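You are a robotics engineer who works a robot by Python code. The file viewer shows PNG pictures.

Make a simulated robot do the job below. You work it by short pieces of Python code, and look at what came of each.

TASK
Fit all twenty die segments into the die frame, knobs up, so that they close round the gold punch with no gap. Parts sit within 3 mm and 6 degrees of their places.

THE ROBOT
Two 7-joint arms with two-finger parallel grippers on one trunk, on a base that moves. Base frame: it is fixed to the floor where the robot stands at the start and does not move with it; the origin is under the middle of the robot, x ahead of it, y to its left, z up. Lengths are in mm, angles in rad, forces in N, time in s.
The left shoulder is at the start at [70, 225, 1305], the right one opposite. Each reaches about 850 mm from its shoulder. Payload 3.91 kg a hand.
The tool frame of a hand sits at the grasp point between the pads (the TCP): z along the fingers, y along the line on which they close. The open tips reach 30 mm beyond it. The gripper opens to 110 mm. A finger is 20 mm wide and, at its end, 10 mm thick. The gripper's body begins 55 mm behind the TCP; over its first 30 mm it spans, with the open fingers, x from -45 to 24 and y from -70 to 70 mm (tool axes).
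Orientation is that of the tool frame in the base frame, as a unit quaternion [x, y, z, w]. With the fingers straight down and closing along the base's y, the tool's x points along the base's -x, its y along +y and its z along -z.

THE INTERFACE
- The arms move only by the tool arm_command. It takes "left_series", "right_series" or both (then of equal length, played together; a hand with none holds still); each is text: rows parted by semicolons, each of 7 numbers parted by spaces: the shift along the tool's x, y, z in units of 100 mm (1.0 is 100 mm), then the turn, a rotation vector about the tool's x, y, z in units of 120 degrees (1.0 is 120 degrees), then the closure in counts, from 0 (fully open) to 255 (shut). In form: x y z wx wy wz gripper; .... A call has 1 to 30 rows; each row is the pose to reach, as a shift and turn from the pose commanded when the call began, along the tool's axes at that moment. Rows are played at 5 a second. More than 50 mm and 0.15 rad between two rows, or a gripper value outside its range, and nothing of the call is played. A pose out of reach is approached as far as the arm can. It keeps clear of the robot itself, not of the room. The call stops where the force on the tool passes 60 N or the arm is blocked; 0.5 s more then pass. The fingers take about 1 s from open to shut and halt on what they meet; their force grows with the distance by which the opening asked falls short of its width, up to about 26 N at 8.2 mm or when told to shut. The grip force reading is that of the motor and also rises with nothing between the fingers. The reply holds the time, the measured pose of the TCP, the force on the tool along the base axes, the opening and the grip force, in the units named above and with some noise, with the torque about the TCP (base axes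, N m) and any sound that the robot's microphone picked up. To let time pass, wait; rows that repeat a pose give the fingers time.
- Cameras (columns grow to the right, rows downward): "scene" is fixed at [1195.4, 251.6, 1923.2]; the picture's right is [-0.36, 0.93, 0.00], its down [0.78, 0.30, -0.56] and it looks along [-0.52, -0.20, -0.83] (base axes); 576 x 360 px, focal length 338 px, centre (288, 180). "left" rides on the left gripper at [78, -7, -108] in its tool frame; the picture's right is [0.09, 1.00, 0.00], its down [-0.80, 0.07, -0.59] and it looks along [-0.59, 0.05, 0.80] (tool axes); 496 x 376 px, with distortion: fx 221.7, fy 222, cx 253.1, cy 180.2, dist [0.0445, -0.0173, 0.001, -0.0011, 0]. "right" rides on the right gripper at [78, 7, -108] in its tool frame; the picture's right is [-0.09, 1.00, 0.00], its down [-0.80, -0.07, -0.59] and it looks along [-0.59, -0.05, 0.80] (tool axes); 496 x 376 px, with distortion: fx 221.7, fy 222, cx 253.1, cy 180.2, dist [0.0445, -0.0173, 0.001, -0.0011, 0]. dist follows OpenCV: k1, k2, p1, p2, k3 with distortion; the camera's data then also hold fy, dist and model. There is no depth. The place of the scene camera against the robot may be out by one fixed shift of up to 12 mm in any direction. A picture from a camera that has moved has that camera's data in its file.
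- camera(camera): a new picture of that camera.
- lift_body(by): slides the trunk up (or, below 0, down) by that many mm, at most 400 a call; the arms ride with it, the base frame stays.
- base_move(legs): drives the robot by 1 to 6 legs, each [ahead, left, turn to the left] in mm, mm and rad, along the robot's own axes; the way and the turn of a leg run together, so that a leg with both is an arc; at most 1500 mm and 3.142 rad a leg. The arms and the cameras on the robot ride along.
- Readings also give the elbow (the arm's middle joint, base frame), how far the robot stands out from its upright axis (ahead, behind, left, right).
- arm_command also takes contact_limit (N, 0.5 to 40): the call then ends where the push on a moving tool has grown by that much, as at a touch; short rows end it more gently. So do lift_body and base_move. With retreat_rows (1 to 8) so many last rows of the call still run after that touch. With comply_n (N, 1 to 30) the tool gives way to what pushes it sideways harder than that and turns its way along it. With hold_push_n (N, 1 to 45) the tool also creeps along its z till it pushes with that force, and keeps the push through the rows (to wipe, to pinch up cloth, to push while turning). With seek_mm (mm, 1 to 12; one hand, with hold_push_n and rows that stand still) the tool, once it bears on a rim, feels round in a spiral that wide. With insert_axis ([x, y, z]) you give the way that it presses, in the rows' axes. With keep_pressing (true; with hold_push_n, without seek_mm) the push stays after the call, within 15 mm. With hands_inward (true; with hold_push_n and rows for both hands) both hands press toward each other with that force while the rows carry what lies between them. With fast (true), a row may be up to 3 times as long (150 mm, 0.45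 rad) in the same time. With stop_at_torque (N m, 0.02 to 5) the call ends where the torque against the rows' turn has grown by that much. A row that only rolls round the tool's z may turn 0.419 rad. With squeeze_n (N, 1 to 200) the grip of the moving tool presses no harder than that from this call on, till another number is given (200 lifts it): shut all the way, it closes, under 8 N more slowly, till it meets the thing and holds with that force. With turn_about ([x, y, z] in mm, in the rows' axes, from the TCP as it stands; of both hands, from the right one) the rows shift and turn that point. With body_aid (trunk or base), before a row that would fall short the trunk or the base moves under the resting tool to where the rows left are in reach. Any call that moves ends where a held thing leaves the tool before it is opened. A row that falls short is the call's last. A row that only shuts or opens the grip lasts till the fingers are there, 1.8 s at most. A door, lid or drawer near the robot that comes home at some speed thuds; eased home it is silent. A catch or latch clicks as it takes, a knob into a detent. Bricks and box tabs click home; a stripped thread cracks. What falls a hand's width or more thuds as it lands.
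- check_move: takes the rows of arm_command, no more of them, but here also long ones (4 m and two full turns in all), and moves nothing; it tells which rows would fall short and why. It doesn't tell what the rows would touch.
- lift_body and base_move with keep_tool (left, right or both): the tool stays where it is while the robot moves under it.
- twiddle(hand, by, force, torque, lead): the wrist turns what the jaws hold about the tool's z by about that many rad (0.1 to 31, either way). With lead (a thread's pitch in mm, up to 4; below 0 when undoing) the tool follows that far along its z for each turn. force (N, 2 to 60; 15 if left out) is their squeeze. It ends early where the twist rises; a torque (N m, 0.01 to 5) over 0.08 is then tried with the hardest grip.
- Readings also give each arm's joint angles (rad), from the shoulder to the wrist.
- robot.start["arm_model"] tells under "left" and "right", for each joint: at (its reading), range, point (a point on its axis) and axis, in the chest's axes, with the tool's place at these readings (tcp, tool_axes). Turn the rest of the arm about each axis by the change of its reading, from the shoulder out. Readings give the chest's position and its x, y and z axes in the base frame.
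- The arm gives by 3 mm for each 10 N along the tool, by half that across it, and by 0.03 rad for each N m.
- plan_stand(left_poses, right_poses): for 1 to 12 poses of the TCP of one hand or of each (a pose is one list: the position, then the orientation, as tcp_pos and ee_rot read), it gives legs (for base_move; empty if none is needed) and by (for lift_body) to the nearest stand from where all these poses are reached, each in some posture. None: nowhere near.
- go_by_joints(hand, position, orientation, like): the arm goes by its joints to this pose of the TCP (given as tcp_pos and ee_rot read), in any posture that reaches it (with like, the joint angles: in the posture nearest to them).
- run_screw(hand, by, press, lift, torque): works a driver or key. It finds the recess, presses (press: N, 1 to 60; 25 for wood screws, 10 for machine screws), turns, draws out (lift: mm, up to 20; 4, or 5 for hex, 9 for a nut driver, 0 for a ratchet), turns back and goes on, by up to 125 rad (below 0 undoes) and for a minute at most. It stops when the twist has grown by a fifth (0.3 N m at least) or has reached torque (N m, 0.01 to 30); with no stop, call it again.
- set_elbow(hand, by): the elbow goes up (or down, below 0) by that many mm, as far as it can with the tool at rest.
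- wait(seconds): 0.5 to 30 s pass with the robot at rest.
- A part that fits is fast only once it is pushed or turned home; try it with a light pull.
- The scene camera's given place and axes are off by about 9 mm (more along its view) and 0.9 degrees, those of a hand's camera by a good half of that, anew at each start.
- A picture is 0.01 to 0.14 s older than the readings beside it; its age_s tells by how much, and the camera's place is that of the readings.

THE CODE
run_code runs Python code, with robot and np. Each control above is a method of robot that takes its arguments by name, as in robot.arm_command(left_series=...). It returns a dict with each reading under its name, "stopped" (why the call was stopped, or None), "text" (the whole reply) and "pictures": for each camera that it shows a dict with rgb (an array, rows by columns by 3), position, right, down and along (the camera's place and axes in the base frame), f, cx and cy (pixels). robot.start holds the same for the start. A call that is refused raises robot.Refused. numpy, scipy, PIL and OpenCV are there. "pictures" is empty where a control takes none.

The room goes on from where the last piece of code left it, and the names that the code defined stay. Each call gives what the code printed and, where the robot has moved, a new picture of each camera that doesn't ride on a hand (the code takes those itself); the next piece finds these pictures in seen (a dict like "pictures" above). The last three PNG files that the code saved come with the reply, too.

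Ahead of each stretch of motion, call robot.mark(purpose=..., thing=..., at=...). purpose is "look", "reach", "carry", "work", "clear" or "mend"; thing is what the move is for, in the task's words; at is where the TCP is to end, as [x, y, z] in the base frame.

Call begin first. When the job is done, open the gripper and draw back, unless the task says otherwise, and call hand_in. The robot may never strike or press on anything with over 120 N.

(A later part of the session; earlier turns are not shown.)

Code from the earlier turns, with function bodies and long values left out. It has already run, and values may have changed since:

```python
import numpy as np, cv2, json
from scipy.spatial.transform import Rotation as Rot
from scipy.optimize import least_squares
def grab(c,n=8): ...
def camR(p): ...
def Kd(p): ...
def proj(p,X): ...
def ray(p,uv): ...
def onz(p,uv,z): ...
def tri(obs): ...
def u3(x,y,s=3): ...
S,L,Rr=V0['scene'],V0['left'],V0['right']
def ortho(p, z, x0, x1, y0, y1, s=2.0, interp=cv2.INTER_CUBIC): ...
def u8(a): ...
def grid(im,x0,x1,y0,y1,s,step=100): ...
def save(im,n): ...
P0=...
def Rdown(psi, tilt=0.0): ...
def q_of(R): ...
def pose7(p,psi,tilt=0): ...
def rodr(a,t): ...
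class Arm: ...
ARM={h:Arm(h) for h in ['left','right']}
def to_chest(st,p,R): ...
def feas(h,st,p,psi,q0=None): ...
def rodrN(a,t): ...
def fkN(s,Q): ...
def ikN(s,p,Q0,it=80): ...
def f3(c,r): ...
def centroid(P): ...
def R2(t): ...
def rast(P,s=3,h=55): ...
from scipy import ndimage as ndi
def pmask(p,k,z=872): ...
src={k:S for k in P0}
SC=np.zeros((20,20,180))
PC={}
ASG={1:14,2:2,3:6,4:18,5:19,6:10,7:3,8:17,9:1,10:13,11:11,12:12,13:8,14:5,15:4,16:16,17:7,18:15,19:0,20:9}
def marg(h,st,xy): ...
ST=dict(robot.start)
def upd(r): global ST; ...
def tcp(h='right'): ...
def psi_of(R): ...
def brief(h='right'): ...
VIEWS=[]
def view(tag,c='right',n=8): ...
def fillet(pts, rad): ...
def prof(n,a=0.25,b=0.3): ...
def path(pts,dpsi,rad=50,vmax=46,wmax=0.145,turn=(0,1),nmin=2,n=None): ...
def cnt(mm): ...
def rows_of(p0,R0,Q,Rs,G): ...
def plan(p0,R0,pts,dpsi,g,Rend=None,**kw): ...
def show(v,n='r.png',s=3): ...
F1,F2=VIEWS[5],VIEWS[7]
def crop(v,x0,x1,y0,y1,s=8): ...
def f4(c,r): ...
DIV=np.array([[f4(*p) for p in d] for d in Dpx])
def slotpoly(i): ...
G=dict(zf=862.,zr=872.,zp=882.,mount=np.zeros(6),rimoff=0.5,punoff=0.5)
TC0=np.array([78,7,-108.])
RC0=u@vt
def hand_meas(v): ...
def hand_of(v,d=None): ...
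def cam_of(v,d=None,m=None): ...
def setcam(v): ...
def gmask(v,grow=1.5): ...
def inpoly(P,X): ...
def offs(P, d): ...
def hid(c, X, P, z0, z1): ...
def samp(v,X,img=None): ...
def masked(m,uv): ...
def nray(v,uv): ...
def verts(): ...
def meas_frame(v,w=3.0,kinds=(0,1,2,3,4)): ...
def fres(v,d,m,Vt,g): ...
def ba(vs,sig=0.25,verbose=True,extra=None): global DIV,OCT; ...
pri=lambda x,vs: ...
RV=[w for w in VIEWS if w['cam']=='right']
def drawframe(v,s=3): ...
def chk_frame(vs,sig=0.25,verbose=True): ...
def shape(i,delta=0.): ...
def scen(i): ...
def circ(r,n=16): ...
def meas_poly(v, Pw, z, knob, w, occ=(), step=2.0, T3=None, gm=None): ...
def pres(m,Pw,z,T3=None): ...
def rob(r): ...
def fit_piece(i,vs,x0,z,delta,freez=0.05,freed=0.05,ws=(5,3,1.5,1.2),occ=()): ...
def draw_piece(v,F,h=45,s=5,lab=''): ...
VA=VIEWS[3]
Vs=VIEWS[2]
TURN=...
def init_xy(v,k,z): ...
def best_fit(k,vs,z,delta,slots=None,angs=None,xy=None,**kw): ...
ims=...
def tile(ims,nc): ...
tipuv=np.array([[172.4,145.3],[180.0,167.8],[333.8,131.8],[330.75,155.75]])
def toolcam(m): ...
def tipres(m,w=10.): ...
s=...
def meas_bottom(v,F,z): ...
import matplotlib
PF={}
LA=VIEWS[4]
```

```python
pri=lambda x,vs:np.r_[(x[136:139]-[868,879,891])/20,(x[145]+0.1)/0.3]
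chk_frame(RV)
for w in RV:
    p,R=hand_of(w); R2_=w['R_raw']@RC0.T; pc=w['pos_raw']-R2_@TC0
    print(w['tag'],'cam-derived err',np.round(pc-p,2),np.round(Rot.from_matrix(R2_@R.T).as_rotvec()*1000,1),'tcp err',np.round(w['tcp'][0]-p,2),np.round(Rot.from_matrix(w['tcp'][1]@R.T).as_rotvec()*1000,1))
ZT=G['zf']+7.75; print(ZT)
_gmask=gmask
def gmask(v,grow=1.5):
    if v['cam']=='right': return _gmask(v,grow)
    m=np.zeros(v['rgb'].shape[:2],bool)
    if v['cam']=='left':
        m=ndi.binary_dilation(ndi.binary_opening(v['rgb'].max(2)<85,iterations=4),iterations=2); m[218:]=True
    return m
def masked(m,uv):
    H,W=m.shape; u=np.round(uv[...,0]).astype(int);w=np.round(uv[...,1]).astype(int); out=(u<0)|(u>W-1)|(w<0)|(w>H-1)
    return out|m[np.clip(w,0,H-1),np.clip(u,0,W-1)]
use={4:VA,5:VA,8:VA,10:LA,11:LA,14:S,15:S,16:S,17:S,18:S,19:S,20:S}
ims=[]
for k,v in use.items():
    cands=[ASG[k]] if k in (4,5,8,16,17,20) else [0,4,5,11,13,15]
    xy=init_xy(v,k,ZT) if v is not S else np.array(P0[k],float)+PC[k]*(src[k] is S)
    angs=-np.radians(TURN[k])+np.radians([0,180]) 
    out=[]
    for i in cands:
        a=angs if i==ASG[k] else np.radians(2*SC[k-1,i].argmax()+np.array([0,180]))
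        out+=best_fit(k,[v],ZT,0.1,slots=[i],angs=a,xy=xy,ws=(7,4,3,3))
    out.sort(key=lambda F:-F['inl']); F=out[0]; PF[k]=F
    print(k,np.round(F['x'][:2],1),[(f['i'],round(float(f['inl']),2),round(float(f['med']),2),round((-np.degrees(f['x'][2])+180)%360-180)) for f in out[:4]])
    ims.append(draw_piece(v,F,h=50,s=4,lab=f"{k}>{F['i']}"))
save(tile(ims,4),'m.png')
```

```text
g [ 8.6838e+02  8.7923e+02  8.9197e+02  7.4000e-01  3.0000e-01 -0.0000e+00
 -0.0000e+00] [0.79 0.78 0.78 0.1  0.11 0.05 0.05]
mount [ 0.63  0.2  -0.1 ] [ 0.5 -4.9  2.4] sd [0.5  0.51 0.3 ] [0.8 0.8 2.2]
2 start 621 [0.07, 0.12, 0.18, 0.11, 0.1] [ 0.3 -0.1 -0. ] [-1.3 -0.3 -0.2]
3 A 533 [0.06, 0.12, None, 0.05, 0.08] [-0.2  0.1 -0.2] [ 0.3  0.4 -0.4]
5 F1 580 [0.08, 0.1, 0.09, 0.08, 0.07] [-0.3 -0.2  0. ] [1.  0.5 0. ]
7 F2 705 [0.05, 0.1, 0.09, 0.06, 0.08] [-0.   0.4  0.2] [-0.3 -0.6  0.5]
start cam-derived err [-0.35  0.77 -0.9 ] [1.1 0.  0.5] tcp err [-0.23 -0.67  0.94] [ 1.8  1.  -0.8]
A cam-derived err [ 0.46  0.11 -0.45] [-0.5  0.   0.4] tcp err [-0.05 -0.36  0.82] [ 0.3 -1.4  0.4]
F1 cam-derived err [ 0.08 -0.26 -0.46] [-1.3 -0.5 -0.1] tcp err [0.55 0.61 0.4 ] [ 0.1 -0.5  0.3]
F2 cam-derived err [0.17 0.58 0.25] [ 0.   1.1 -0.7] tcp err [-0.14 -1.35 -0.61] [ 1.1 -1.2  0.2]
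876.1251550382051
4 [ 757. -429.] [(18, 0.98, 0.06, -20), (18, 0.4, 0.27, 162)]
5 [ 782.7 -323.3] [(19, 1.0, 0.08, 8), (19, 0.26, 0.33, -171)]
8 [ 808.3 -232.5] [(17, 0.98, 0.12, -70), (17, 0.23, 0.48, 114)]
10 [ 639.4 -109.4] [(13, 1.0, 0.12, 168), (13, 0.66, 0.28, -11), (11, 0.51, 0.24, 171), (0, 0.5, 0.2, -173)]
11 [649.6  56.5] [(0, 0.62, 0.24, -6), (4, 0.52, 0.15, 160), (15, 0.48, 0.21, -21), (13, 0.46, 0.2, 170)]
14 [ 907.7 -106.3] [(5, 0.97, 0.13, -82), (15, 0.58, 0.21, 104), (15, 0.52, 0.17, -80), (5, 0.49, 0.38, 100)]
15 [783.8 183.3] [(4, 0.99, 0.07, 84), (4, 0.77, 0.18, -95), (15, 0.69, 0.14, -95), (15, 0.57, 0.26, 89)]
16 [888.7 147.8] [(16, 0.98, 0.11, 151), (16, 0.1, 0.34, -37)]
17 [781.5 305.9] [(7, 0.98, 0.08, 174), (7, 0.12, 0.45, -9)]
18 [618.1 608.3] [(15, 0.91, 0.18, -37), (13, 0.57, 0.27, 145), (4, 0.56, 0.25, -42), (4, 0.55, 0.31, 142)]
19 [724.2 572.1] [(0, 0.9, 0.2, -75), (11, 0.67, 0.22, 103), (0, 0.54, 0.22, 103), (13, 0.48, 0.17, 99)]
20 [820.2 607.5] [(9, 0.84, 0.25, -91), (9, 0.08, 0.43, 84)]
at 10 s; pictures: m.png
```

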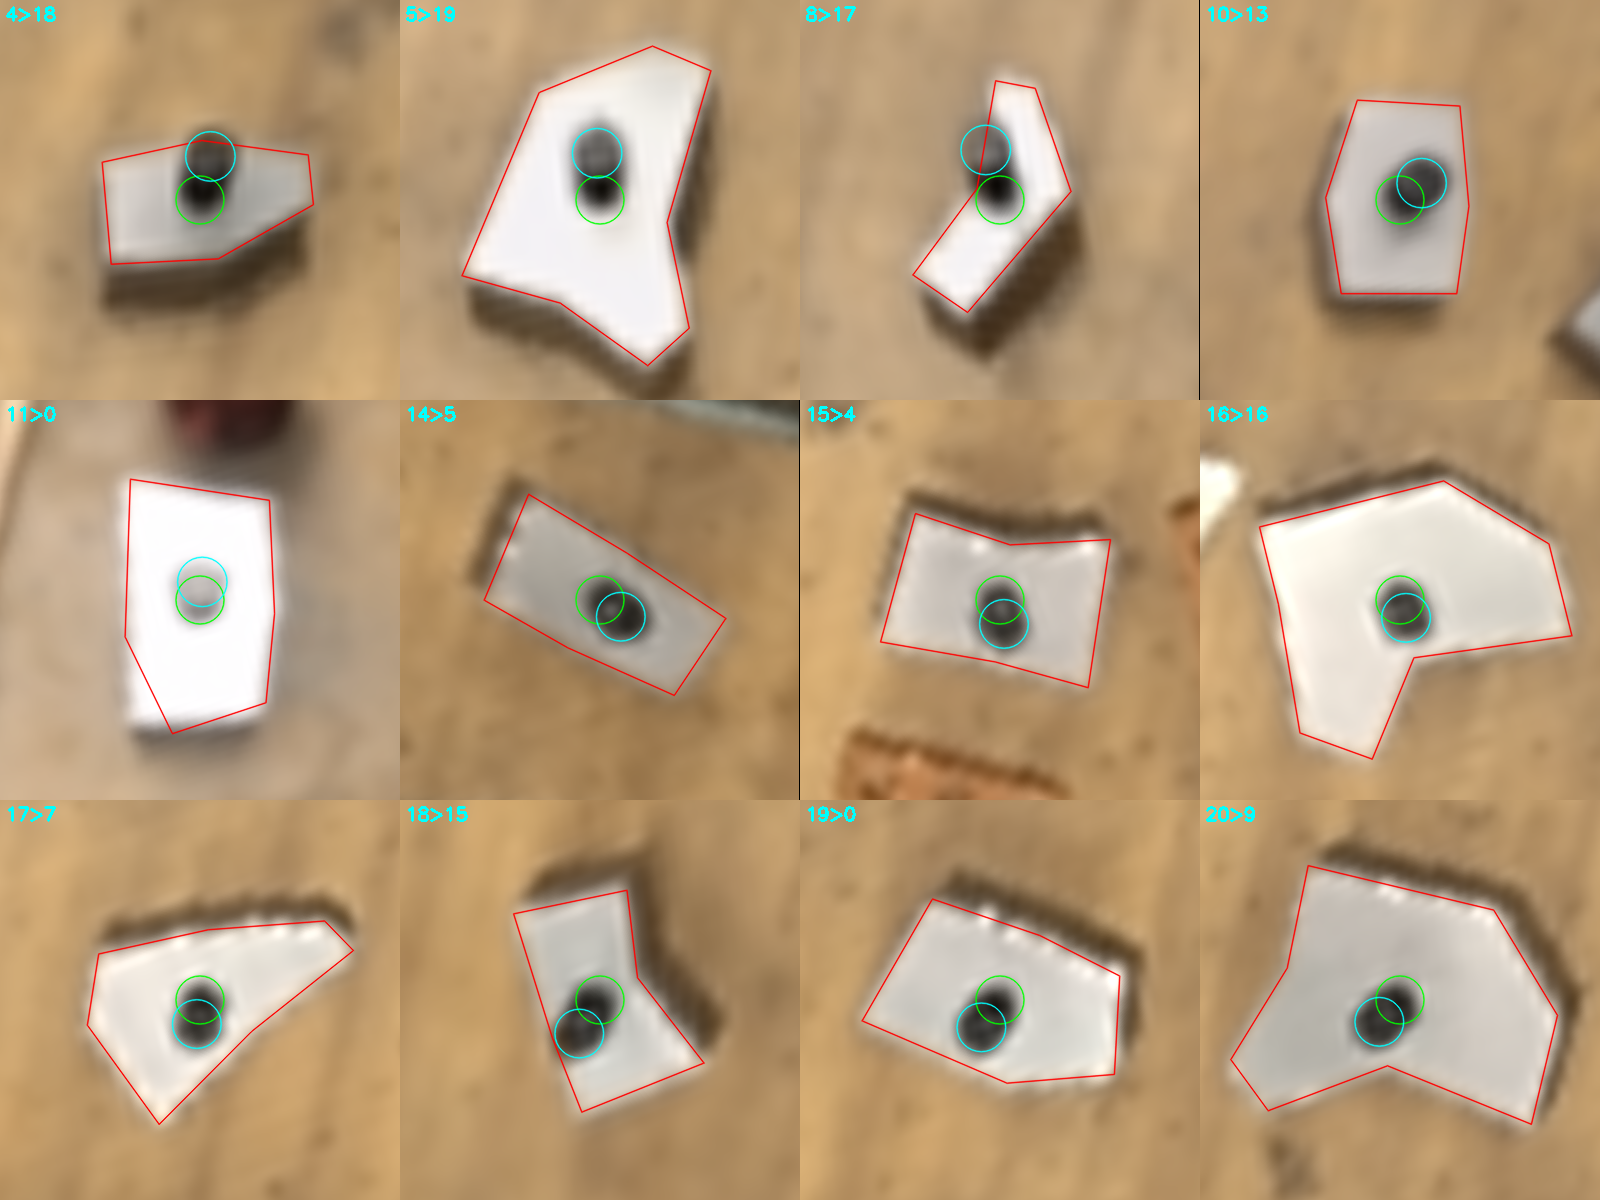

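```python
o=best_fit(11,[LA],ZT,0.1,slots=[11],angs=np.radians([-10,5,170,185]),ws=(7,4,3,3)); print([(round(float(f['inl']),2),round((-np.degrees(f['x'][2])+180)%360-180)) for f in o]); PF[11]=o[0]
o=best_fit(11,[VA],ZT,0.1,slots=[11],angs=np.radians([-10,5,170,185]),ws=(7,4,3,3)); print([(round(float(f['inl']),2),round((-np.degrees(f['x'][2])+180)%360-180)) for f in o],o[0]['x'])
def wrap(a): return (a+np.pi)%(2*np.pi)-np.pi
TURN={k:wrap(-PF[k]['x'][2]) for k in PF}
PXY={k:PF[k]['x'][:2].copy() for k in PF}
def rectd(X,x0,x1,y0,y1):
    return np.hypot(np.maximum(0,np.maximum(x0-X[:,0],X[:,0]-x1)),np.maximum(0,np.maximum(y0-X[:,1],X[:,1]-y1)))
def dense(P,st=1.0):
    return np.vstack([a+(b-a)*np.arange(0,1,st/np.linalg.norm(b-a))[:,None] for a,b in zip(P,np.roll(P,-1,0))])
def place_clear(i,psi,placed):
    R=Rdown(psi)[:2,:2]; c=scen(i); d=rectd((dense(DIV[:,2])-c)@R,-10,10,-21,21).min()+1.0
    for j in placed: d=min(d,rectd(((scen(j)-c)@R)[None],-10,10,-21.5,21.5)[0]-6)
    return d
TALL=[((800,40),10,1000),((790,-130),10,1000)]+[((640+22*t,160+98*t),11,1028) for t in np.linspace(0,1,6)]+[((935+0.233*t,205+0.972*t),5,1005) for t in range(0,500,20)]+[((890+0.233*t,218+0.972*t),5,945) for t in range(0,500,20)]+[((845+0.233*t,232+0.972*t),5,875) for t in range(0,500,20)]+[((640,-21),16,918),((711,53),16,918),((676,310),14,938)]
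def hand_clear(p,psi,piece=0):
    R=Rdown(psi)[:2,:2]; d=999
    for xy,r,zt in TALL:
        X=((np.array(xy)-p[:2])@R)[None]
        for box,zb in (((-50,40,-75,75),p[2]+55),((30,112,-30,40),p[2]+72),((-12,12,-36,36),p[2]-30))+((((-piece,piece,-piece,piece),p[2]-53),) if piece else ()):
            d=min(d,np.hypot(max(0,rectd(X,*box)[0]-r),max(0,zb-zt)))
    return d
def psi_mid(st,xy):
    # hand yaw at which joint 7 is in the middle of its range
    pc,_=to_chest(st,(*xy,930),np.eye(3)); Q,m,P=ikN(ARM['right'],pc[None],np.array([[-0.7,2.2,0.2,2.2,-0.8,0,0]]))
    Q[0,6]=0; R=ARM['right'].fk(Q[0])[1]
    return (psi_of(R))%(2*np.pi)+st[2],m[0]
def dp(order,st,psi0,xy0,placed0):
    A=np.radians(np.arange(-60,420,5.)); placed=list(placed0); cost=None; back=[]; prev=np.array([psi0]); pc=np.array([0.]); pxy=np.array(xy0)
    for k in order:
        i=ASG[k]; m1,g1=psi_mid(st,PXY[k]); m2,g2=psi_mid(st,scen(i)); S_=[]
        for p2 in A:
            if abs(p2-m2)>2.6: continue
            c2=place_clear(i,p2,placed)
            if c2<2.5: continue
            for t in (TURN[k],TURN[k]-np.sign(TURN[k])*2*np.pi):
                p1=p2-t
                if abs(p1-m1)>2.6 or abs(t)>3.7: continue
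                c1=min(hand_clear(np.r_[PXY[k],909],p1),hand_clear(np.r_[PXY[k]-20*Rdown(p1)[:2,0],960],p1))
                if c1<15: continue
                S_.append((p1,p2,max(abs(t)/0.125,(np.linalg.norm(PXY[k]-scen(i))+100)/36)+max(0,5-c2)*1.0+max(0,30-c1)*0.2,c1,c2))
        S_=np.array(S_)
        C=pc[:,None]+np.maximum(np.abs(S_[None,:,0]-prev[:,None])/0.125,(np.linalg.norm(PXY[k]-pxy)+60)/36)+0.5*np.abs(S_[None,:,0]-prev[:,None])+S_[None,:,2]
        back.append((k,S_,C.argmin(0),g1,g2)); pc=C.min(0); prev=S_[:,1]; pxy=scen(i); placed.append(i)
    j=pc.argmin(); tot=pc[j]; out=[]
    for k,S_,b_,g1,g2 in back[::-1]: out.append((k,*S_[j],g1,g2)); j=b_[j]
    return tot,out[::-1]
def stand(): return (*ST['robot x, y, heading'],ST['chest position'][2])
for order in ([1,10,12,11,6,13,9,2,7],[1,10,12,11,6,9,2,7,13]):
    tot,out=dp(order,stand(),np.radians(166.6),(447,-100),[]); print(round(tot))
    for o in out: print(o[0],ASG[o[0]],np.round(np.degrees(o[1:3])),np.round(o[4:],2))
```

```text
[(0.55, 174), (0.53, 174), (0.44, -2), (0.39, -2)]
[(1.0, 176), (1.0, 176), (0.67, -10), (0.64, -10)] [6.48370558e+02 5.33233573e+01 3.21293794e+00 8.76125191e+02
 9.98184304e-02]
279
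1 14 [191. 315.] [ 3.30e+02  6.12e+00  5.20e-01 -1.00e-01]
10 13 [272.  80.] [56.26  3.26 -0.1  -0.1 ]
12 12 [141.  25.] [45.95  6.87 -0.1  -0.1 ]
11 11 [ 16. 190.] [15.45  6.85 -0.1  -0.1 ]
6 10 [266.  90.] [57.53 10.27 -0.1  -0.1 ]
13 8 [166.  -5.] [83.35 10.22 -0.1   0.09]
9 1 [ 8. 40.] [80.32  3.77 -0.1  -0.1 ]
2 2 [ -5. 175.] [ 2.6817e+02  5.0100e+00  3.0000e-02 -1.0000e-01]
7 3 [185.  75.] [16.42  2.5  -0.1  -0.1 ]
279
1 14 [191. 315.] [ 3.30e+02  6.12e+00  5.20e-01 -1.00e-01]
10 13 [272.  80.] [56.26  3.26 -0.1  -0.1 ]
12 12 [141.  25.] [45.95  6.87 -0.1  -0.1 ]
11 11 [  6. 180.] [17.4   8.23 -0.1  -0.1 ]
6 10 [216.  40.] [51.62  5.52 -0.1  -0.1 ]
9 1 [48. 80.] [79.08  5.01 -0.1  -0.1 ]
2 2 [ 20. 200.] [ 2.7603e+02  4.1300e+00  3.0000e-02 -1.0000e-01]
7 3 [185.  75.] [16.42  2.5  -0.1  -0.1 ]
13 8 [ 76. 265.] [ 9.915e+01  2.122e+01 -1.000e-01  9.000e-02]
at 10 s; pictures: none, as the robot has not moved
```

```python
a=ARM['right']; st=stand(); rng=np.random.default_rng(0)
def sols(st,p,n=300):
    pc,_=to_chest(st,p,np.eye(3)); Q0=rng.uniform(a.rng[:,0],a.rng[:,1],(n,7)); Q0[:,6]=0
    Q=Q0.copy()
    for k in range(60):
        c,Rc,P,A=fkN(a,Q); e=np.c_[(pc-c)/300,np.cross(Rc[:,:,2],[0,0,-1.])[:,:2]]
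        J=np.concatenate([np.cross(A,c[:,None]-P).transpose(0,2,1)/300,A.transpose(0,2,1)[:,:2]],1)[:,:,:6]
        nn=np.linalg.norm(e,axis=1,keepdims=True); e=e*np.minimum(1,0.3/np.maximum(nn,1e-9))
        Q[:,:6]+=np.einsum('nij,nj->ni',J.transpose(0,2,1)@np.linalg.inv(J@J.transpose(0,2,1)+3e-4*np.eye(5)),e); Q=np.clip(Q,a.rng[:,0],a.rng[:,1])
    c,Rc,P,A=fkN(a,Q); ok=(np.linalg.norm(pc-c,axis=1)<1)&(Rc[:,2,2]<-0.9999)
    return Q[ok],P[ok,3]+[5,-3,st[3]],np.array([psi_of(R) for R in Rc[ok]])+st[2]
for nm,p in (('#1',(379,-374,920)),('s14',(*scen(14),940)),('s10',(*scen(10),940)),('#12',(524,84,920)),('#6',(684,-272,920))):
    Q,E,ps=sols(st,p); print(nm); 
    o=np.argsort(Q[:,0]); last=-9
    for j in o:
        if Q[j,0]-last>0.35: last=Q[j,0]; print('  ',np.round(Q[j,:6],2),'elbow',np.round(E[j]),'psi mid',round(np.degrees(ps[j])%360))
p0,R0=tcp()
def chk(pts,dpsi,p0=None,R0=None):
    if p0 is None: p0,R0=tcp()
    return robot.check_move(right_series=rows_of(p0,R0,*plan(p0,R0,pts,dpsi,100,n=25)))['text']
print(chk([(379,-374,960),(379,-374,909)],0))
print(chk([(524,84,960),(524,84,909)],0))
print(chk([(648,53,960),(648,53,909)],0))
print(chk([(*scen(14),970),(*scen(14),921)],0))
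print(chk([(*scen(10),970),(*scen(10),921)],0))
```

```text
#1
   [-1.15  2.44 -0.51  1.98  0.22 -0.08] elbow [ 282. -425. 1464.] psi mid 144
   [-0.76  0.81  0.53  1.86 -1.36 -0.61] elbow [ -54. -450. 1232.] psi mid 87
   [-0.35  1.79 -0.7   1.97 -0.51 -0.13] elbow [ 103. -520. 1434.] psi mid 117
   [ 0.01 -0.29  1.26  1.94 -0.84 -1.7 ] elbow [  79. -157. 1095.] psi mid 347
   [ 0.38  1.71 -1.31  1.95 -0.65 -0.18] elbow [  67. -525. 1411.] psi mid 112
   [ 0.76  1.7  -1.65  1.95 -0.7  -0.19] elbow [  55. -525. 1402.] psi mid 110
   [ 1.13 -0.14  1.95  1.87  1.28 -0.54] elbow [ 339. -202. 1254.] psi mid 182
   [ 1.49  1.76 -2.29  1.94 -0.81 -0.24] elbow [  28. -523. 1378.] psi mid 106
   [ 1.85  1.86 -2.54  1.93 -0.92 -0.3 ] elbow [   4. -516. 1352.] psi mid 102
   [ 2.47  2.44 -2.57  1.84 -1.47 -0.7 ] elbow [ -55. -427. 1203.] psi mid 84
   [ 2.82  1.36  2.42  1.96 -0.52 -0.14] elbow [ 101. -521. 1432.] psi mid 117
s14
   [-0.47  0.04 -0.1   2.15 -0.1  -1.68] elbow [ -46. -235. 1111.] psi mid 23
   [-0.1   0.51 -0.76  2.03  1.47 -1.87] elbow [  60. -359. 1119.] psi mid 336
   [ 0.56  0.9  -1.1   2.03 -1.47 -0.67] elbow [ 186. -449. 1223.] psi mid 156
   [ 0.92  0.95 -1.53  2.06 -1.28 -0.55] elbow [ 224. -457. 1273.] psi mid 160
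   [ 1.28  0.9  -1.96  2.08 -1.1  -0.45] elbow [ 262. -448. 1323.] psi mid 165
   [ 1.65  0.7  -2.42  2.11 -0.82 -0.32] elbow [ 309. -408. 1392.] psi mid 174
s10
   [-1.14  2.2   0.12  2.22 -0.49 -0.33] elbow [ 241. -466. 1446.] psi mid 152
   [-0.59 -0.11  0.21  2.22  0.42 -1.64] elbow [ -78. -198. 1127.] psi mid 335
   [-0.22  1.27 -0.4   2.16 -1.2  -0.59] elbow [  68. -509. 1289.] psi mid 131
   [ 0.21  1.39 -0.91  2.18 -1.07 -0.52] elbow [  97. -518. 1323.] psi mid 135
   [ 0.59  1.42 -1.31  2.18 -1.02 -0.5 ] elbow [ 111. -519. 1337.] psi mid 136
   [ 0.97  1.42 -1.72  2.19 -0.97 -0.48] elbow [ 122. -519. 1349.] psi mid 138
   [ 1.39  1.39 -2.18  2.19 -0.91 -0.45] elbow [ 138. -517. 1364.] psi mid 139
#12
   [ 0.17 -0.09 -0.4   1.47 -0.12 -1.66] elbow [ 139. -192. 1097.] psi mid 42
   [ 0.86  0.24 -1.16  1.2  -1.47 -0.7 ] elbow [ 301. -278. 1202.] psi mid 146
   [ 1.22  0.26 -1.75  1.29 -1.22 -0.25] elbow [ 347. -282. 1284.] psi mid 160
   [ 1.58  0.07 -2.34  1.4  -0.81  0.13] elbow [ 371. -233. 1377.] psi mid 180
#6
   [ 0.46  0.19  0.37  1.07 -0.17 -1.56] elbow [ 217. -290. 1133.] psi mid 358
   [ 0.81  0.63 -0.53  0.65 -1.32 -0.74] elbow [ 263. -394. 1231.] psi mid 79
   [ 1.17  0.74 -1.57  0.77 -1.17 -0.01] elbow [ 287. -412. 1296.] psi mid 103
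   [ 1.53  0.65 -2.48  0.97 -0.72  0.44] elbow [ 316. -397. 1362.] psi mid 132
every row is in reach
right hand would fall short: row 5, 6, 7, 8, 9, 10, 11, 12, 13, 14, 15, 16, 17, 18, 19, 20, 21, 22, 23, 24, 25 (row 5: joint 1, 2 at its end (1 is at the shoulder); short by 4.0 mm and 0.0 rad; another posture of the arm reaches the last pose; with body_aid the robot looks for a place from which the rows are in reach)
right hand would fall short: row 6, 7, 8, 9, 10, 11, 12, 13, 14, 15, 16, 17, 18, 19, 20, 21, 22, 23, 24, 25 (row 6: joint 1, 2 at its end (1 is at the shoulder); short by 15.0 mm and 0.0 rad; another posture of the arm reaches the last pose; with body_aid the robot looks for a place from which the rows are in reach)
right hand would fall short: row 10, 11, 12, 13, 14, 15, 16, 17, 18, 19, 20, 21, 22, 23, 24, 25 (row 10: joint 1, 2 at its end (1 is at the shoulder); short by 4.0 mm and 0.0 rad; another posture of the arm reaches the last pose; with body_aid the robot looks for a place from which the rows are in reach)
right hand would fall short: row 24, 25 (row 24: joint 1 at its end (1 is at the shoulder); short by 4.0 mm and 0.0 rad; another posture of the arm reaches the last pose; with body_aid the robot looks for a place from which the rows are in reach)
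at 10 s; pictures: scene
```

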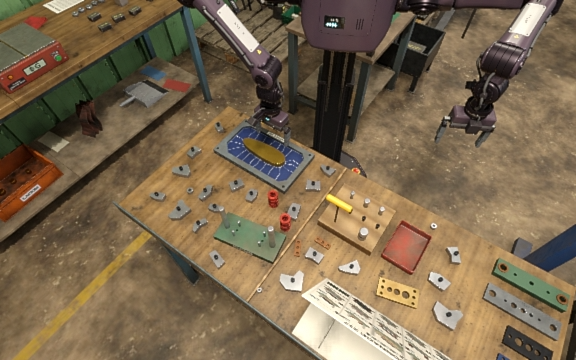

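```python
def psi_mid(st,xy):
    pc,_=to_chest(st,(*xy,930),np.eye(3)); Q,m,P=ikN(ARM['right'],pc[None],np.array([[1.3,1.0,-1.9,2.0,-1.0,-0.4,0]]))
    Q[0,6]=0; R=ARM['right'].fk(Q[0])[1]
    return (psi_of(R))%(2*np.pi)+st[2],m[0]
for order in ([1,10,12,11,6,13,9,2,7],[1,10,12,11,6,9,2,7,13],[1,2,9,7,10,12,11,6,13],[1,2,9,10,12,11,6,7,13]):
    tot,out=dp(order,stand(),np.radians(166.6),(447,-100),[]); print(round(tot))
    for o in out: print(o[0],ASG[o[0]],np.round(np.degrees(o[1:3])),[round(float(z),2) for z in o[4:]])
q0=np.array(ST['right_joint angles'])
def to_world(st,p,R):
    Rz=Rot.from_euler('z',st[2]).as_matrix(); return Rz@(p+[5,-3,0])+[st[0],st[1],st[3]],Rz@R
psi=np.radians(170); tgt=np.r_[PXY[1]-15*Rdown(psi)[:2,0],1000]
pc,Rc=to_chest(st,tgt,Rdown(psi)); q1,e,P=a.ik(pc,Rc,np.array([1.1,1.75,-1.95,2.05,-0.8,-0.2,-1]),w=0); print(np.round(q1,2),e)
for t in np.linspace(0,1,9):
    p,R,P,_=a.fk(q0+(q1-q0)*t); p,R=to_world(st,p,R); print(np.round(p),np.round(R[:,2],2))
```

```text
277
1 14 [186. 310.] [336.29, 4.78, 0.54, 0.41]
10 13 [272.  80.] [56.26, 3.26, 0.41, 0.41]
12 12 [121.   5.] [52.38, 5.08, 0.4, 0.38]
11 11 [  6. 180.] [17.4, 8.23, 0.36, 0.35]
6 10 [251.  75.] [48.59, 8.93, 0.42, 0.35]
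13 8 [151. -20.] [103.0, 8.66, 0.39, 0.49]
9 1 [-12.  20.] [80.87, 7.2, 0.43, 0.42]
2 2 [ -5. 175.] [268.17, 5.01, 0.51, 0.43]
7 3 [185.  75.] [16.42, 2.5, 0.42, 0.44]
277
1 14 [186. 310.] [336.29, 4.78, 0.54, 0.41]
10 13 [272.  80.] [56.26, 3.26, 0.41, 0.41]
12 12 [121.   5.] [52.38, 5.08, 0.4, 0.38]
11 11 [  6. 180.] [17.4, 8.23, 0.36, 0.35]
6 10 [216.  40.] [51.62, 5.52, 0.42, 0.35]
9 1 [-12.  20.] [80.87, 7.2, 0.43, 0.42]
2 2 [ -5. 175.] [268.17, 5.01, 0.51, 0.43]
7 3 [185.  75.] [16.42, 2.5, 0.42, 0.44]
13 8 [151. -20.] [103.0, 8.66, 0.39, 0.49]
273
1 14 [186. 310.] [336.29, 4.78, 0.54, 0.41]
2 2 [250.  70.] [251.2, 3.81, 0.51, 0.43]
9 1 [ 98. 130.] [94.13, 4.71, 0.43, 0.42]
7 3 [185.  75.] [16.42, 2.5, 0.42, 0.44]
10 13 [ 42. 210.] [27.09, 3.12, 0.41, 0.41]
12 12 [151.  35.] [42.49, 5.17, 0.4, 0.38]
11 11 [  6. 180.] [17.4, 8.23, 0.36, 0.35]
6 10 [251.  75.] [48.59, 8.93, 0.42, 0.35]
13 8 [151. -20.] [103.0, 8.66, 0.39, 0.49]
276
1 14 [186. 310.] [336.29, 4.78, 0.54, 0.41]
2 2 [250.  70.] [251.2, 3.81, 0.51, 0.43]
9 1 [48. 80.] [79.08, 5.01, 0.43, 0.42]
10 13 [ 92. 260.] [42.14, 3.26, 0.41, 0.41]
12 12 [261. 145.] [48.83, 5.01, 0.4, 0.38]
11 11 [186.   0.] [17.4, 8.23, 0.36, 0.35]
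6 10 [ 36. 220.] [90.89, 5.52, 0.42, 0.35]
7 3 [185.  75.] [16.42, 2.5, 0.42, 0.44]
13 8 [151. -20.] [103.0, 8.66, 0.39, 0.49]
[ 1.18  1.95 -1.79  2.16 -1.   -0.19 -1.05] 3.116738708686223e-13
[ 444. -102. 1016.] [-0. -0. -1.]
[ 496. -209. 1052.] [ 0.12 -0.16 -0.98]
[ 512. -305. 1091.] [ 0.18 -0.29 -0.94]
[ 497. -382. 1117.] [ 0.18 -0.35 -0.92]
[ 463. -433. 1120.] [ 0.14 -0.36 -0.92]
[ 425. -453. 1101.] [ 0.1  -0.31 -0.95]
[ 394. -445. 1068.] [ 0.06 -0.22 -0.97]
[ 374. -414. 1031.] [ 0.03 -0.11 -0.99]
[ 364. -371. 1000.] [-0.  0. -1.]
at 10 s; pictures: none, as the robot has not moved
```

```python
psi=np.radians(180); tgt=np.r_[PXY[1]-15*Rdown(psi)[:2,0],985]
pc,Rc=to_chest(st,tgt,Rdown(psi)); q1,e,P=a.ik(pc,Rc,np.array([1.1,1.75,-1.95,2.05,-0.8,-0.2,-1]),w=0); print(np.round(q1,2),e)
robot.mark(purpose='reach',thing='die segment 1 of 20',at=[*PXY[1].round().tolist(),909])
r=upd(robot.go_by_joints(hand='right',position=tgt.tolist(),orientation=q_of(Rdown(psi)),like=q1.tolist())); brief(); print(tgt)
CMD=[tgt.copy(),Rdown(psi)]
v=view('hov1'); v['cmd']=(CMD[0].copy(),CMD[1].copy()); hand_meas(v); setcam(v); print(hand_of(v)[0]-tgt)
for w_ in (3,1.5): meas_frame(v,w_)
RV.append(v); chk_frame(RV); print(hand_of(v)[0]-tgt,Rot.from_matrix(hand_of(v)[1]@CMD[1].T).as_rotvec())
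F=fit_piece(14,[v],PF[1]['x'],G['zf']+7.75,0.3,freed=1); print(np.round(F['x'],2),F['inl'],F['med'],PF[1]['x'])
F2_=fit_piece(14,[v,Vs],PF[1]['x'],G['zf']+7.75,0.3,freed=1,freez=3); print(np.round(F2_['x'],2),F2_['sd'])
save(drawframe(v),'r.png'); save(draw_piece(v,F,s=10),'m.png')
```

```text
[ 1.15  1.92 -1.82  2.12 -0.94 -0.2  -1.24] 3.521701318593128e-13
t 15.7 stopped None tcp [ 363.8 -374.   984.9] psi 179.8 lean [-0.002 -0.004] F [0.5, -0.6, 0.0] gap 110.2 gf 0.1 q [ 1.08  1.93 -1.77  2.14 -0.92 -0.19 -1.23] chest z 1387.4
[ 364.24164698 -374.07405485  985.        ]
[-0.44033138  0.24142925 -0.43912747]
g [ 8.6835e+02  8.7936e+02  8.9198e+02  6.5000e-01  2.7000e-01 -0.0000e+00
 -0.0000e+00] [0.63 0.63 0.62 0.09 0.09 0.05 0.05]
mount [ 0.53  0.28 -0.1 ] [ 0.3 -4.2  3.1] sd [0.37 0.35 0.3 ] [0.7 0.8 1.7]
2 start 619 [0.07, 0.13, 0.19, 0.13, 0.1] [ 0.3 -0.  -0.1] [-1.3 -0.5 -0.2]
3 A 532 [0.05, 0.12, None, 0.05, 0.08] [-0.1  0.1 -0.3] [ 0.2  0.1 -0.5]
5 F1 581 [0.07, 0.09, 0.07, 0.08, 0.06] [-0.2 -0.2  0.1] [ 1.2  0.5 -0.2]
7 F2 701 [0.05, 0.1, 0.09, 0.07, 0.08] [0.  0.4 0.1] [-0.  -0.1  0.3]
8 hov1 279 [0.05, 0.11, 0.05, 0.09, 0.11] [ 0.  -0.1  0.2] [-0.2 -1.2  0.6]
[-0.4325898   0.14033202 -0.23253834] [-0.00289557 -0.00126807 -0.0021067 ]
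[ 3.7907e+02 -3.7389e+02  4.1300e+00  8.7610e+02  2.6000e-01] 0.9672131147540983 0.17184702247745723 [ 3.79241647e+02 -3.74074055e+02  4.12567174e+00  8.75345051e+02
  1.61320830e-01]
[ 3.7911e+02 -3.7391e+02  4.1300e+00  8.7636e+02  2.4000e-01] [0.06972662 0.05918141 0.00354229 0.22717619 0.03874606]
at 16 s; pictures: scene, r.png, m.png
```

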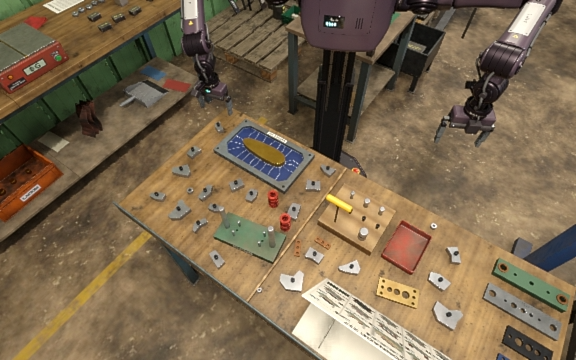

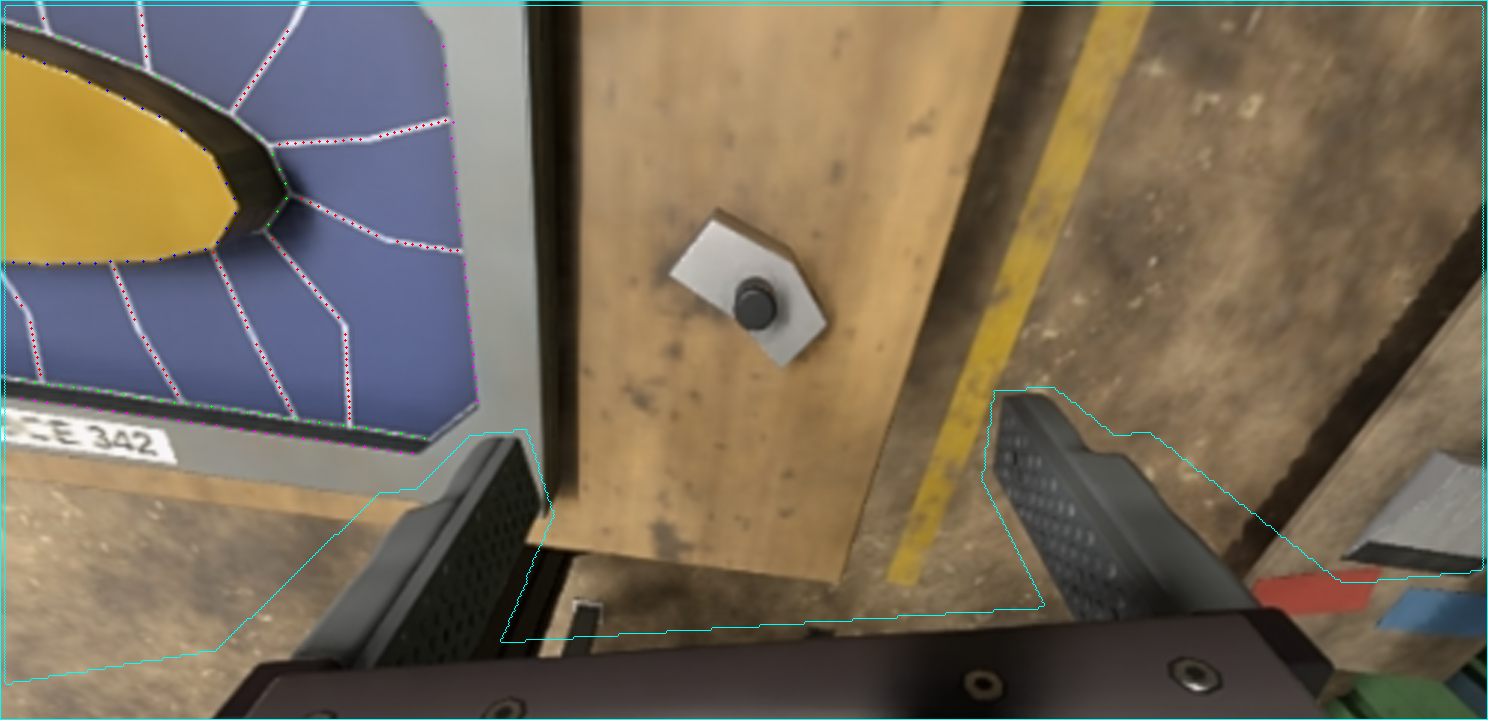

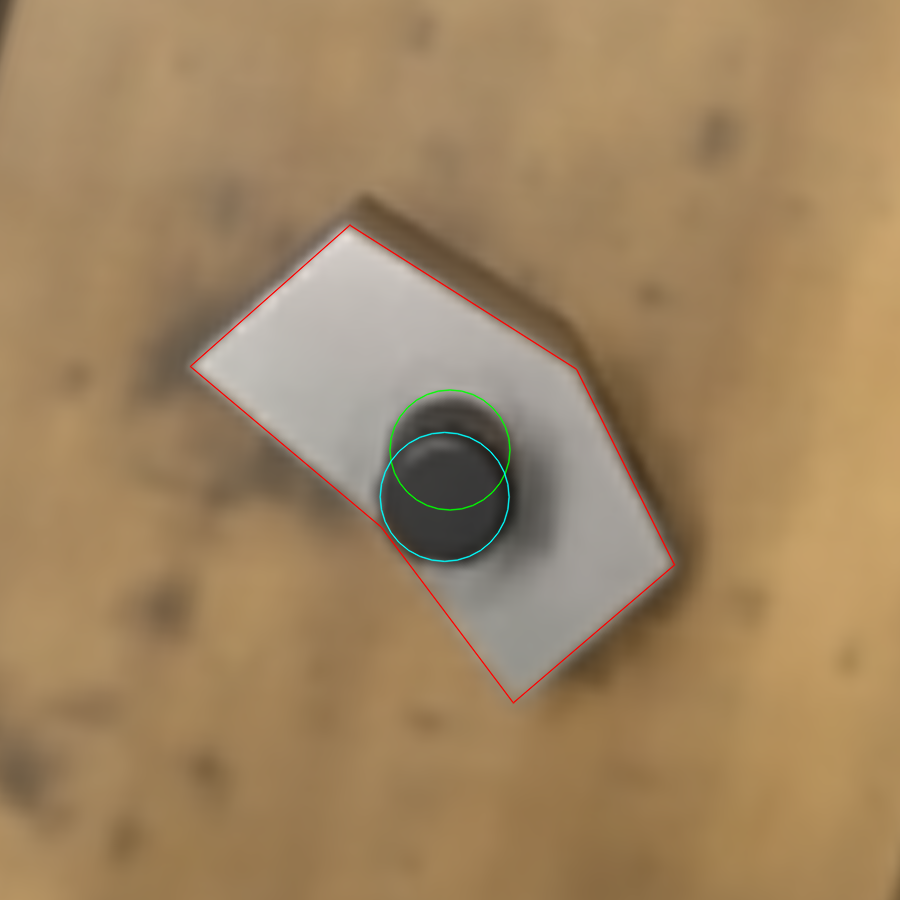

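```python
def send(Q,Rs,Gs,check=True,**kw):
    s=rows_of(CMD[0],CMD[1],Q,Rs,Gs)
    if check:
        t=robot.check_move(right_series=s)['text']
        if 'every row is in reach' not in t: raise RuntimeError(t)
    r=upd(robot.arm_command(right_series=s,**kw))
    if r['stopped'] is None: CMD[0]=np.array(Q[-1],float); CMD[1]=np.array(Rs[-1])
    else:
        print('STOPPED',r['stopped']); CMD[0],CMD[1]=tcp()
    return r
def look(tag,n=8):
    v=view(tag,n=n); v['cmd']=(CMD[0].copy(),CMD[1].copy()); hand_meas(v); setcam(v); return v
OPEN=cnt(24)
def grasp(xy,psi,n=7,zg=None):
    zg=ZG if zg is None else zg
    tgt=np.r_[xy,zg]
    Q,Rs,Gs=plan(CMD[0],CMD[1],[tgt+[0,0,28],tgt],wrap(psi-psi_of(CMD[1])),OPEN,rad=15,n=n)
    Q=np.vstack([Q,Q[-1],Q[-1]]); Rs=Rs+[Rs[-1]]*2; Gs=np.r_[Gs,OPEN,255]
    return send(Q,Rs,Gs)
ZT=G['zf']+7.85; ZG=ZT+33
r=grasp(F['x'][:2]+[0.3,0],np.radians(180),n=8); brief(); print(CMD[0])
v=look('grip1')
for w_ in (3,1.5): meas_frame(v,w_)
RV.append(v); chk_frame(RV,verbose=False); print(hand_of(v)[0]-CMD[0],Rot.from_matrix(hand_of(v)[1]@CMD[1].T).as_rotvec())
Fg=fit_piece(14,[v],F['x'],ZT,0.26,ws=(3,1.5,1.2)); print(np.round(Fg['x'],3),Fg['inl'],Fg['med'],Fg['n'],F['x'])
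save(drawframe(v),'r.png'); save(draw_piece(v,Fg,s=10),'m.png')
```

```text
t 18.3 stopped None tcp [ 378.8 -373.5  909.4] psi 179.8 lean [0.    0.002] F [-0.4, -0.2, 0.5] gap 0.0 gf 20.5 q [ 0.99  1.7  -1.88  1.94 -0.69 -0.21 -1.24] chest z 1387.4
[ 379.37430659 -373.89020976  909.19682969]
[-0.76248218  0.40801566  0.26153485] [ 0.00189804 -0.00210434 -0.00314563]
[ 3.79581e+02 -3.73449e+02  4.11900e+00  8.76197e+02  2.60000e-01] 0.041666666666666664 0.000416616155006954 1 [ 3.79074307e+02 -3.73890210e+02  4.12665407e+00  8.76101364e+02
  2.63083962e-01]
at 18 s; pictures: scene, r.png, m.png
```

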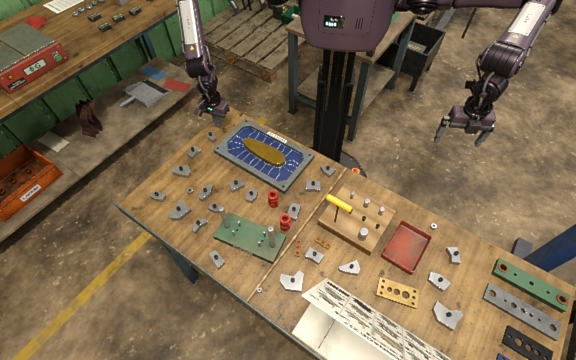

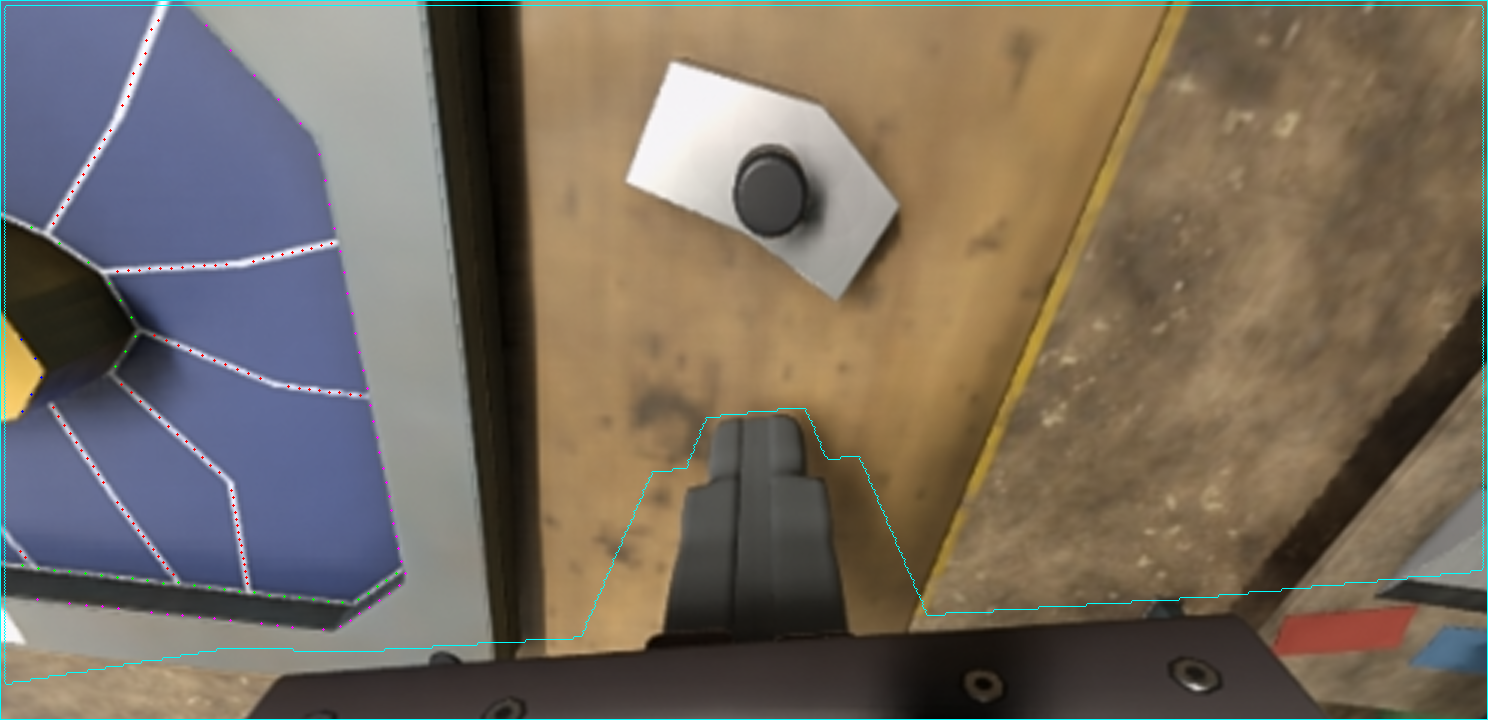

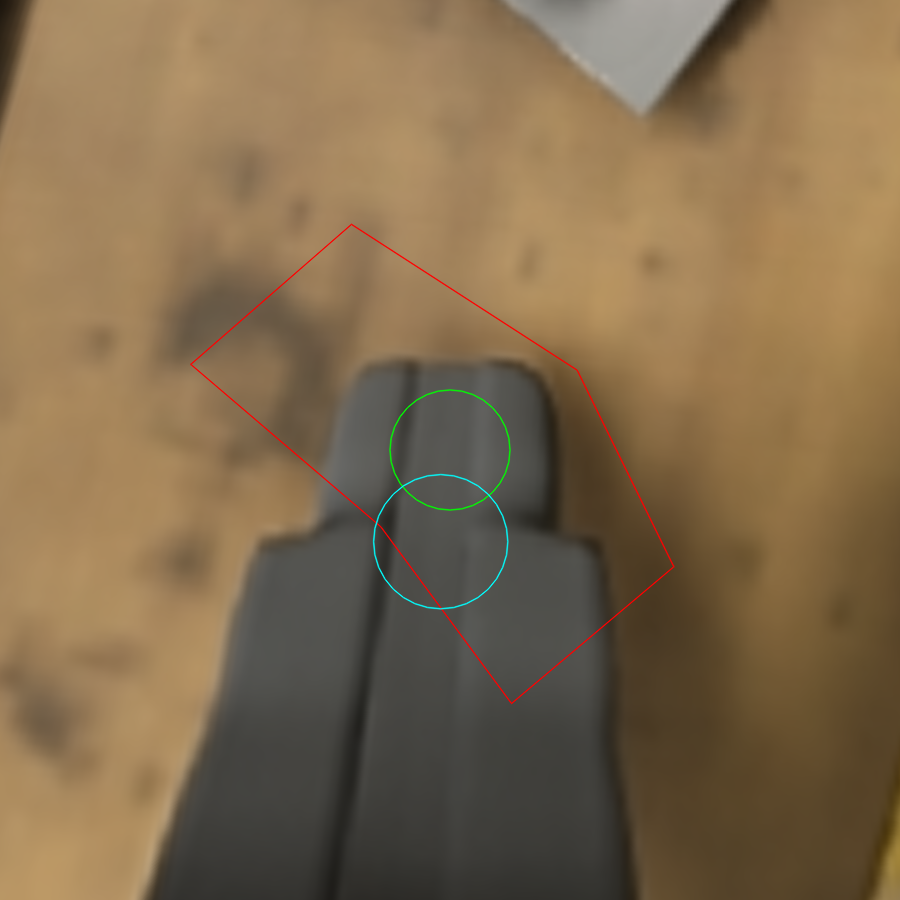

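```python
print(r['text'])
g1=v
for k in (1,):
    x0=F['x'].copy(); x0[0]+=58
    Fn=fit_piece(14,[g1],x0,ZT,0.26,ws=(8,5,3,1.5,1.2),freed=1); print(np.round(Fn['x'],3),Fn['inl'],Fn['med'],Fn['n'],np.round(Fn['x']-F['x'],2))
save(draw_piece(g1,Fn,s=10),'m.png')
save(np.vstack([crop(g1,200,310,10,110,9),crop(g1,200,310,120,220,9)]),'c.png')
save(np.hstack([crop(F1,20,70,75,120,16),crop(F2,30,80,65,110,16)]),'k.png')
Q,Rs,Gs=plan(VIEWS[8]['cmd'][0],VIEWS[8]['cmd'][1],[CMD[0]+[0,0,28],CMD[0]],0,OPEN,rad=15,n=8); print(np.round(Q,1),Gs)
print(rows_of(*VIEWS[8]['cmd'],Q,Rs,Gs))
```

```text
time: 18.3
left_tcp_pos: [371.0, 485.3, 1131.2]
left_ee_rot: [-0.101, 0.995, 0.001, -0.001]
left_ft_force: [-0.1, -1.4, -0.5]
left_mean force: [-0.05, 0.07, -0.17]
left_wrist_torque: [0.01, -0.03, 0.0]
left_finger_gap: 109.8
left_gripper_force: 0.1
left_joint angles: [2.327, 1.335, -2.393, 1.99, -1.433, 0.113, 2.162]
left_elbow: [93.9, 559.6, 1433.9]
right_tcp_pos: [378.8, -373.5, 909.4]
right_ee_rot: [1.0, -0.002, 0.0, -0.001]
right_ft_force: [-0.4, -0.2, 0.5]
right_mean force: [0.14, -0.05, 0.06]
right_wrist_torque: [0.01, -0.03, 0.01]
right_finger_gap: 0.0
right_gripper_force: 20.5
right_joint angles: [0.991, 1.696, -1.885, 1.936, -0.693, -0.213, -1.239]
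right_elbow: [218.0, -473.7, 1392.6]
right joints allow a turn about the tool's z of: [4.189, -1.745]
trunk travel left (down, up): [-880.0, 60.0]
robot x, y, heading: [59.1, 30.6, 0.205]
stands out: [447.0, 265.0, 586.0, 585.0]
chest position: [63.7, 31.1, 1387.4]
chest axes: [[0.9793, 0.2022, -0.0023], [-0.2022, 0.9793, 0.0003], [0.0023, 0.0002, 1.0]]
[ 4.36010e+02 -3.80604e+02  4.35600e+00  8.76205e+02  4.65000e-01] 0.8253968253968254 0.11120005927562869 63 [56.94 -6.71  0.23  0.1   0.2 ]
[[ 365.7 -374.1  980.5]
 [ 368.9 -374.   970.2]
 [ 372.7 -374.   958.2]
 [ 376.4 -373.9  946.1]
 [ 378.7 -373.9  933.7]
 [ 379.4 -373.9  921.2]
 [ 379.4 -373.9  912.6]
 [ 379.4 -373.9  909.2]] [199.36363636 199.36363636 199.36363636 199.36363636 199.36363636
 199.36363636 199.36363636 199.36363636]
0.01411 -0.00017 0.04457 0.00000 0.00000 0.00000 199; 0.04674 -0.00057 0.14765 0.00000 0.00000 0.00000 199; 0.08488 -0.00103 0.26812 0.00000 0.00000 0.00000 199; 0.12143 -0.00148 0.38906 0.00000 0.00000 0.00000 199; 0.14452 -0.00176 0.51320 0.00000 0.00000 0.00000 199; 0.15133 -0.00184 0.63757 0.00000 0.00000 0.00000 199; 0.15133 -0.00184 0.72412 0.00000 0.00000 0.00000 199; 0.15133 -0.00184 0.75803 0.00000 0.00000 0.00000 199
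at 18 s; pictures: m.png, c.png, k.png
```

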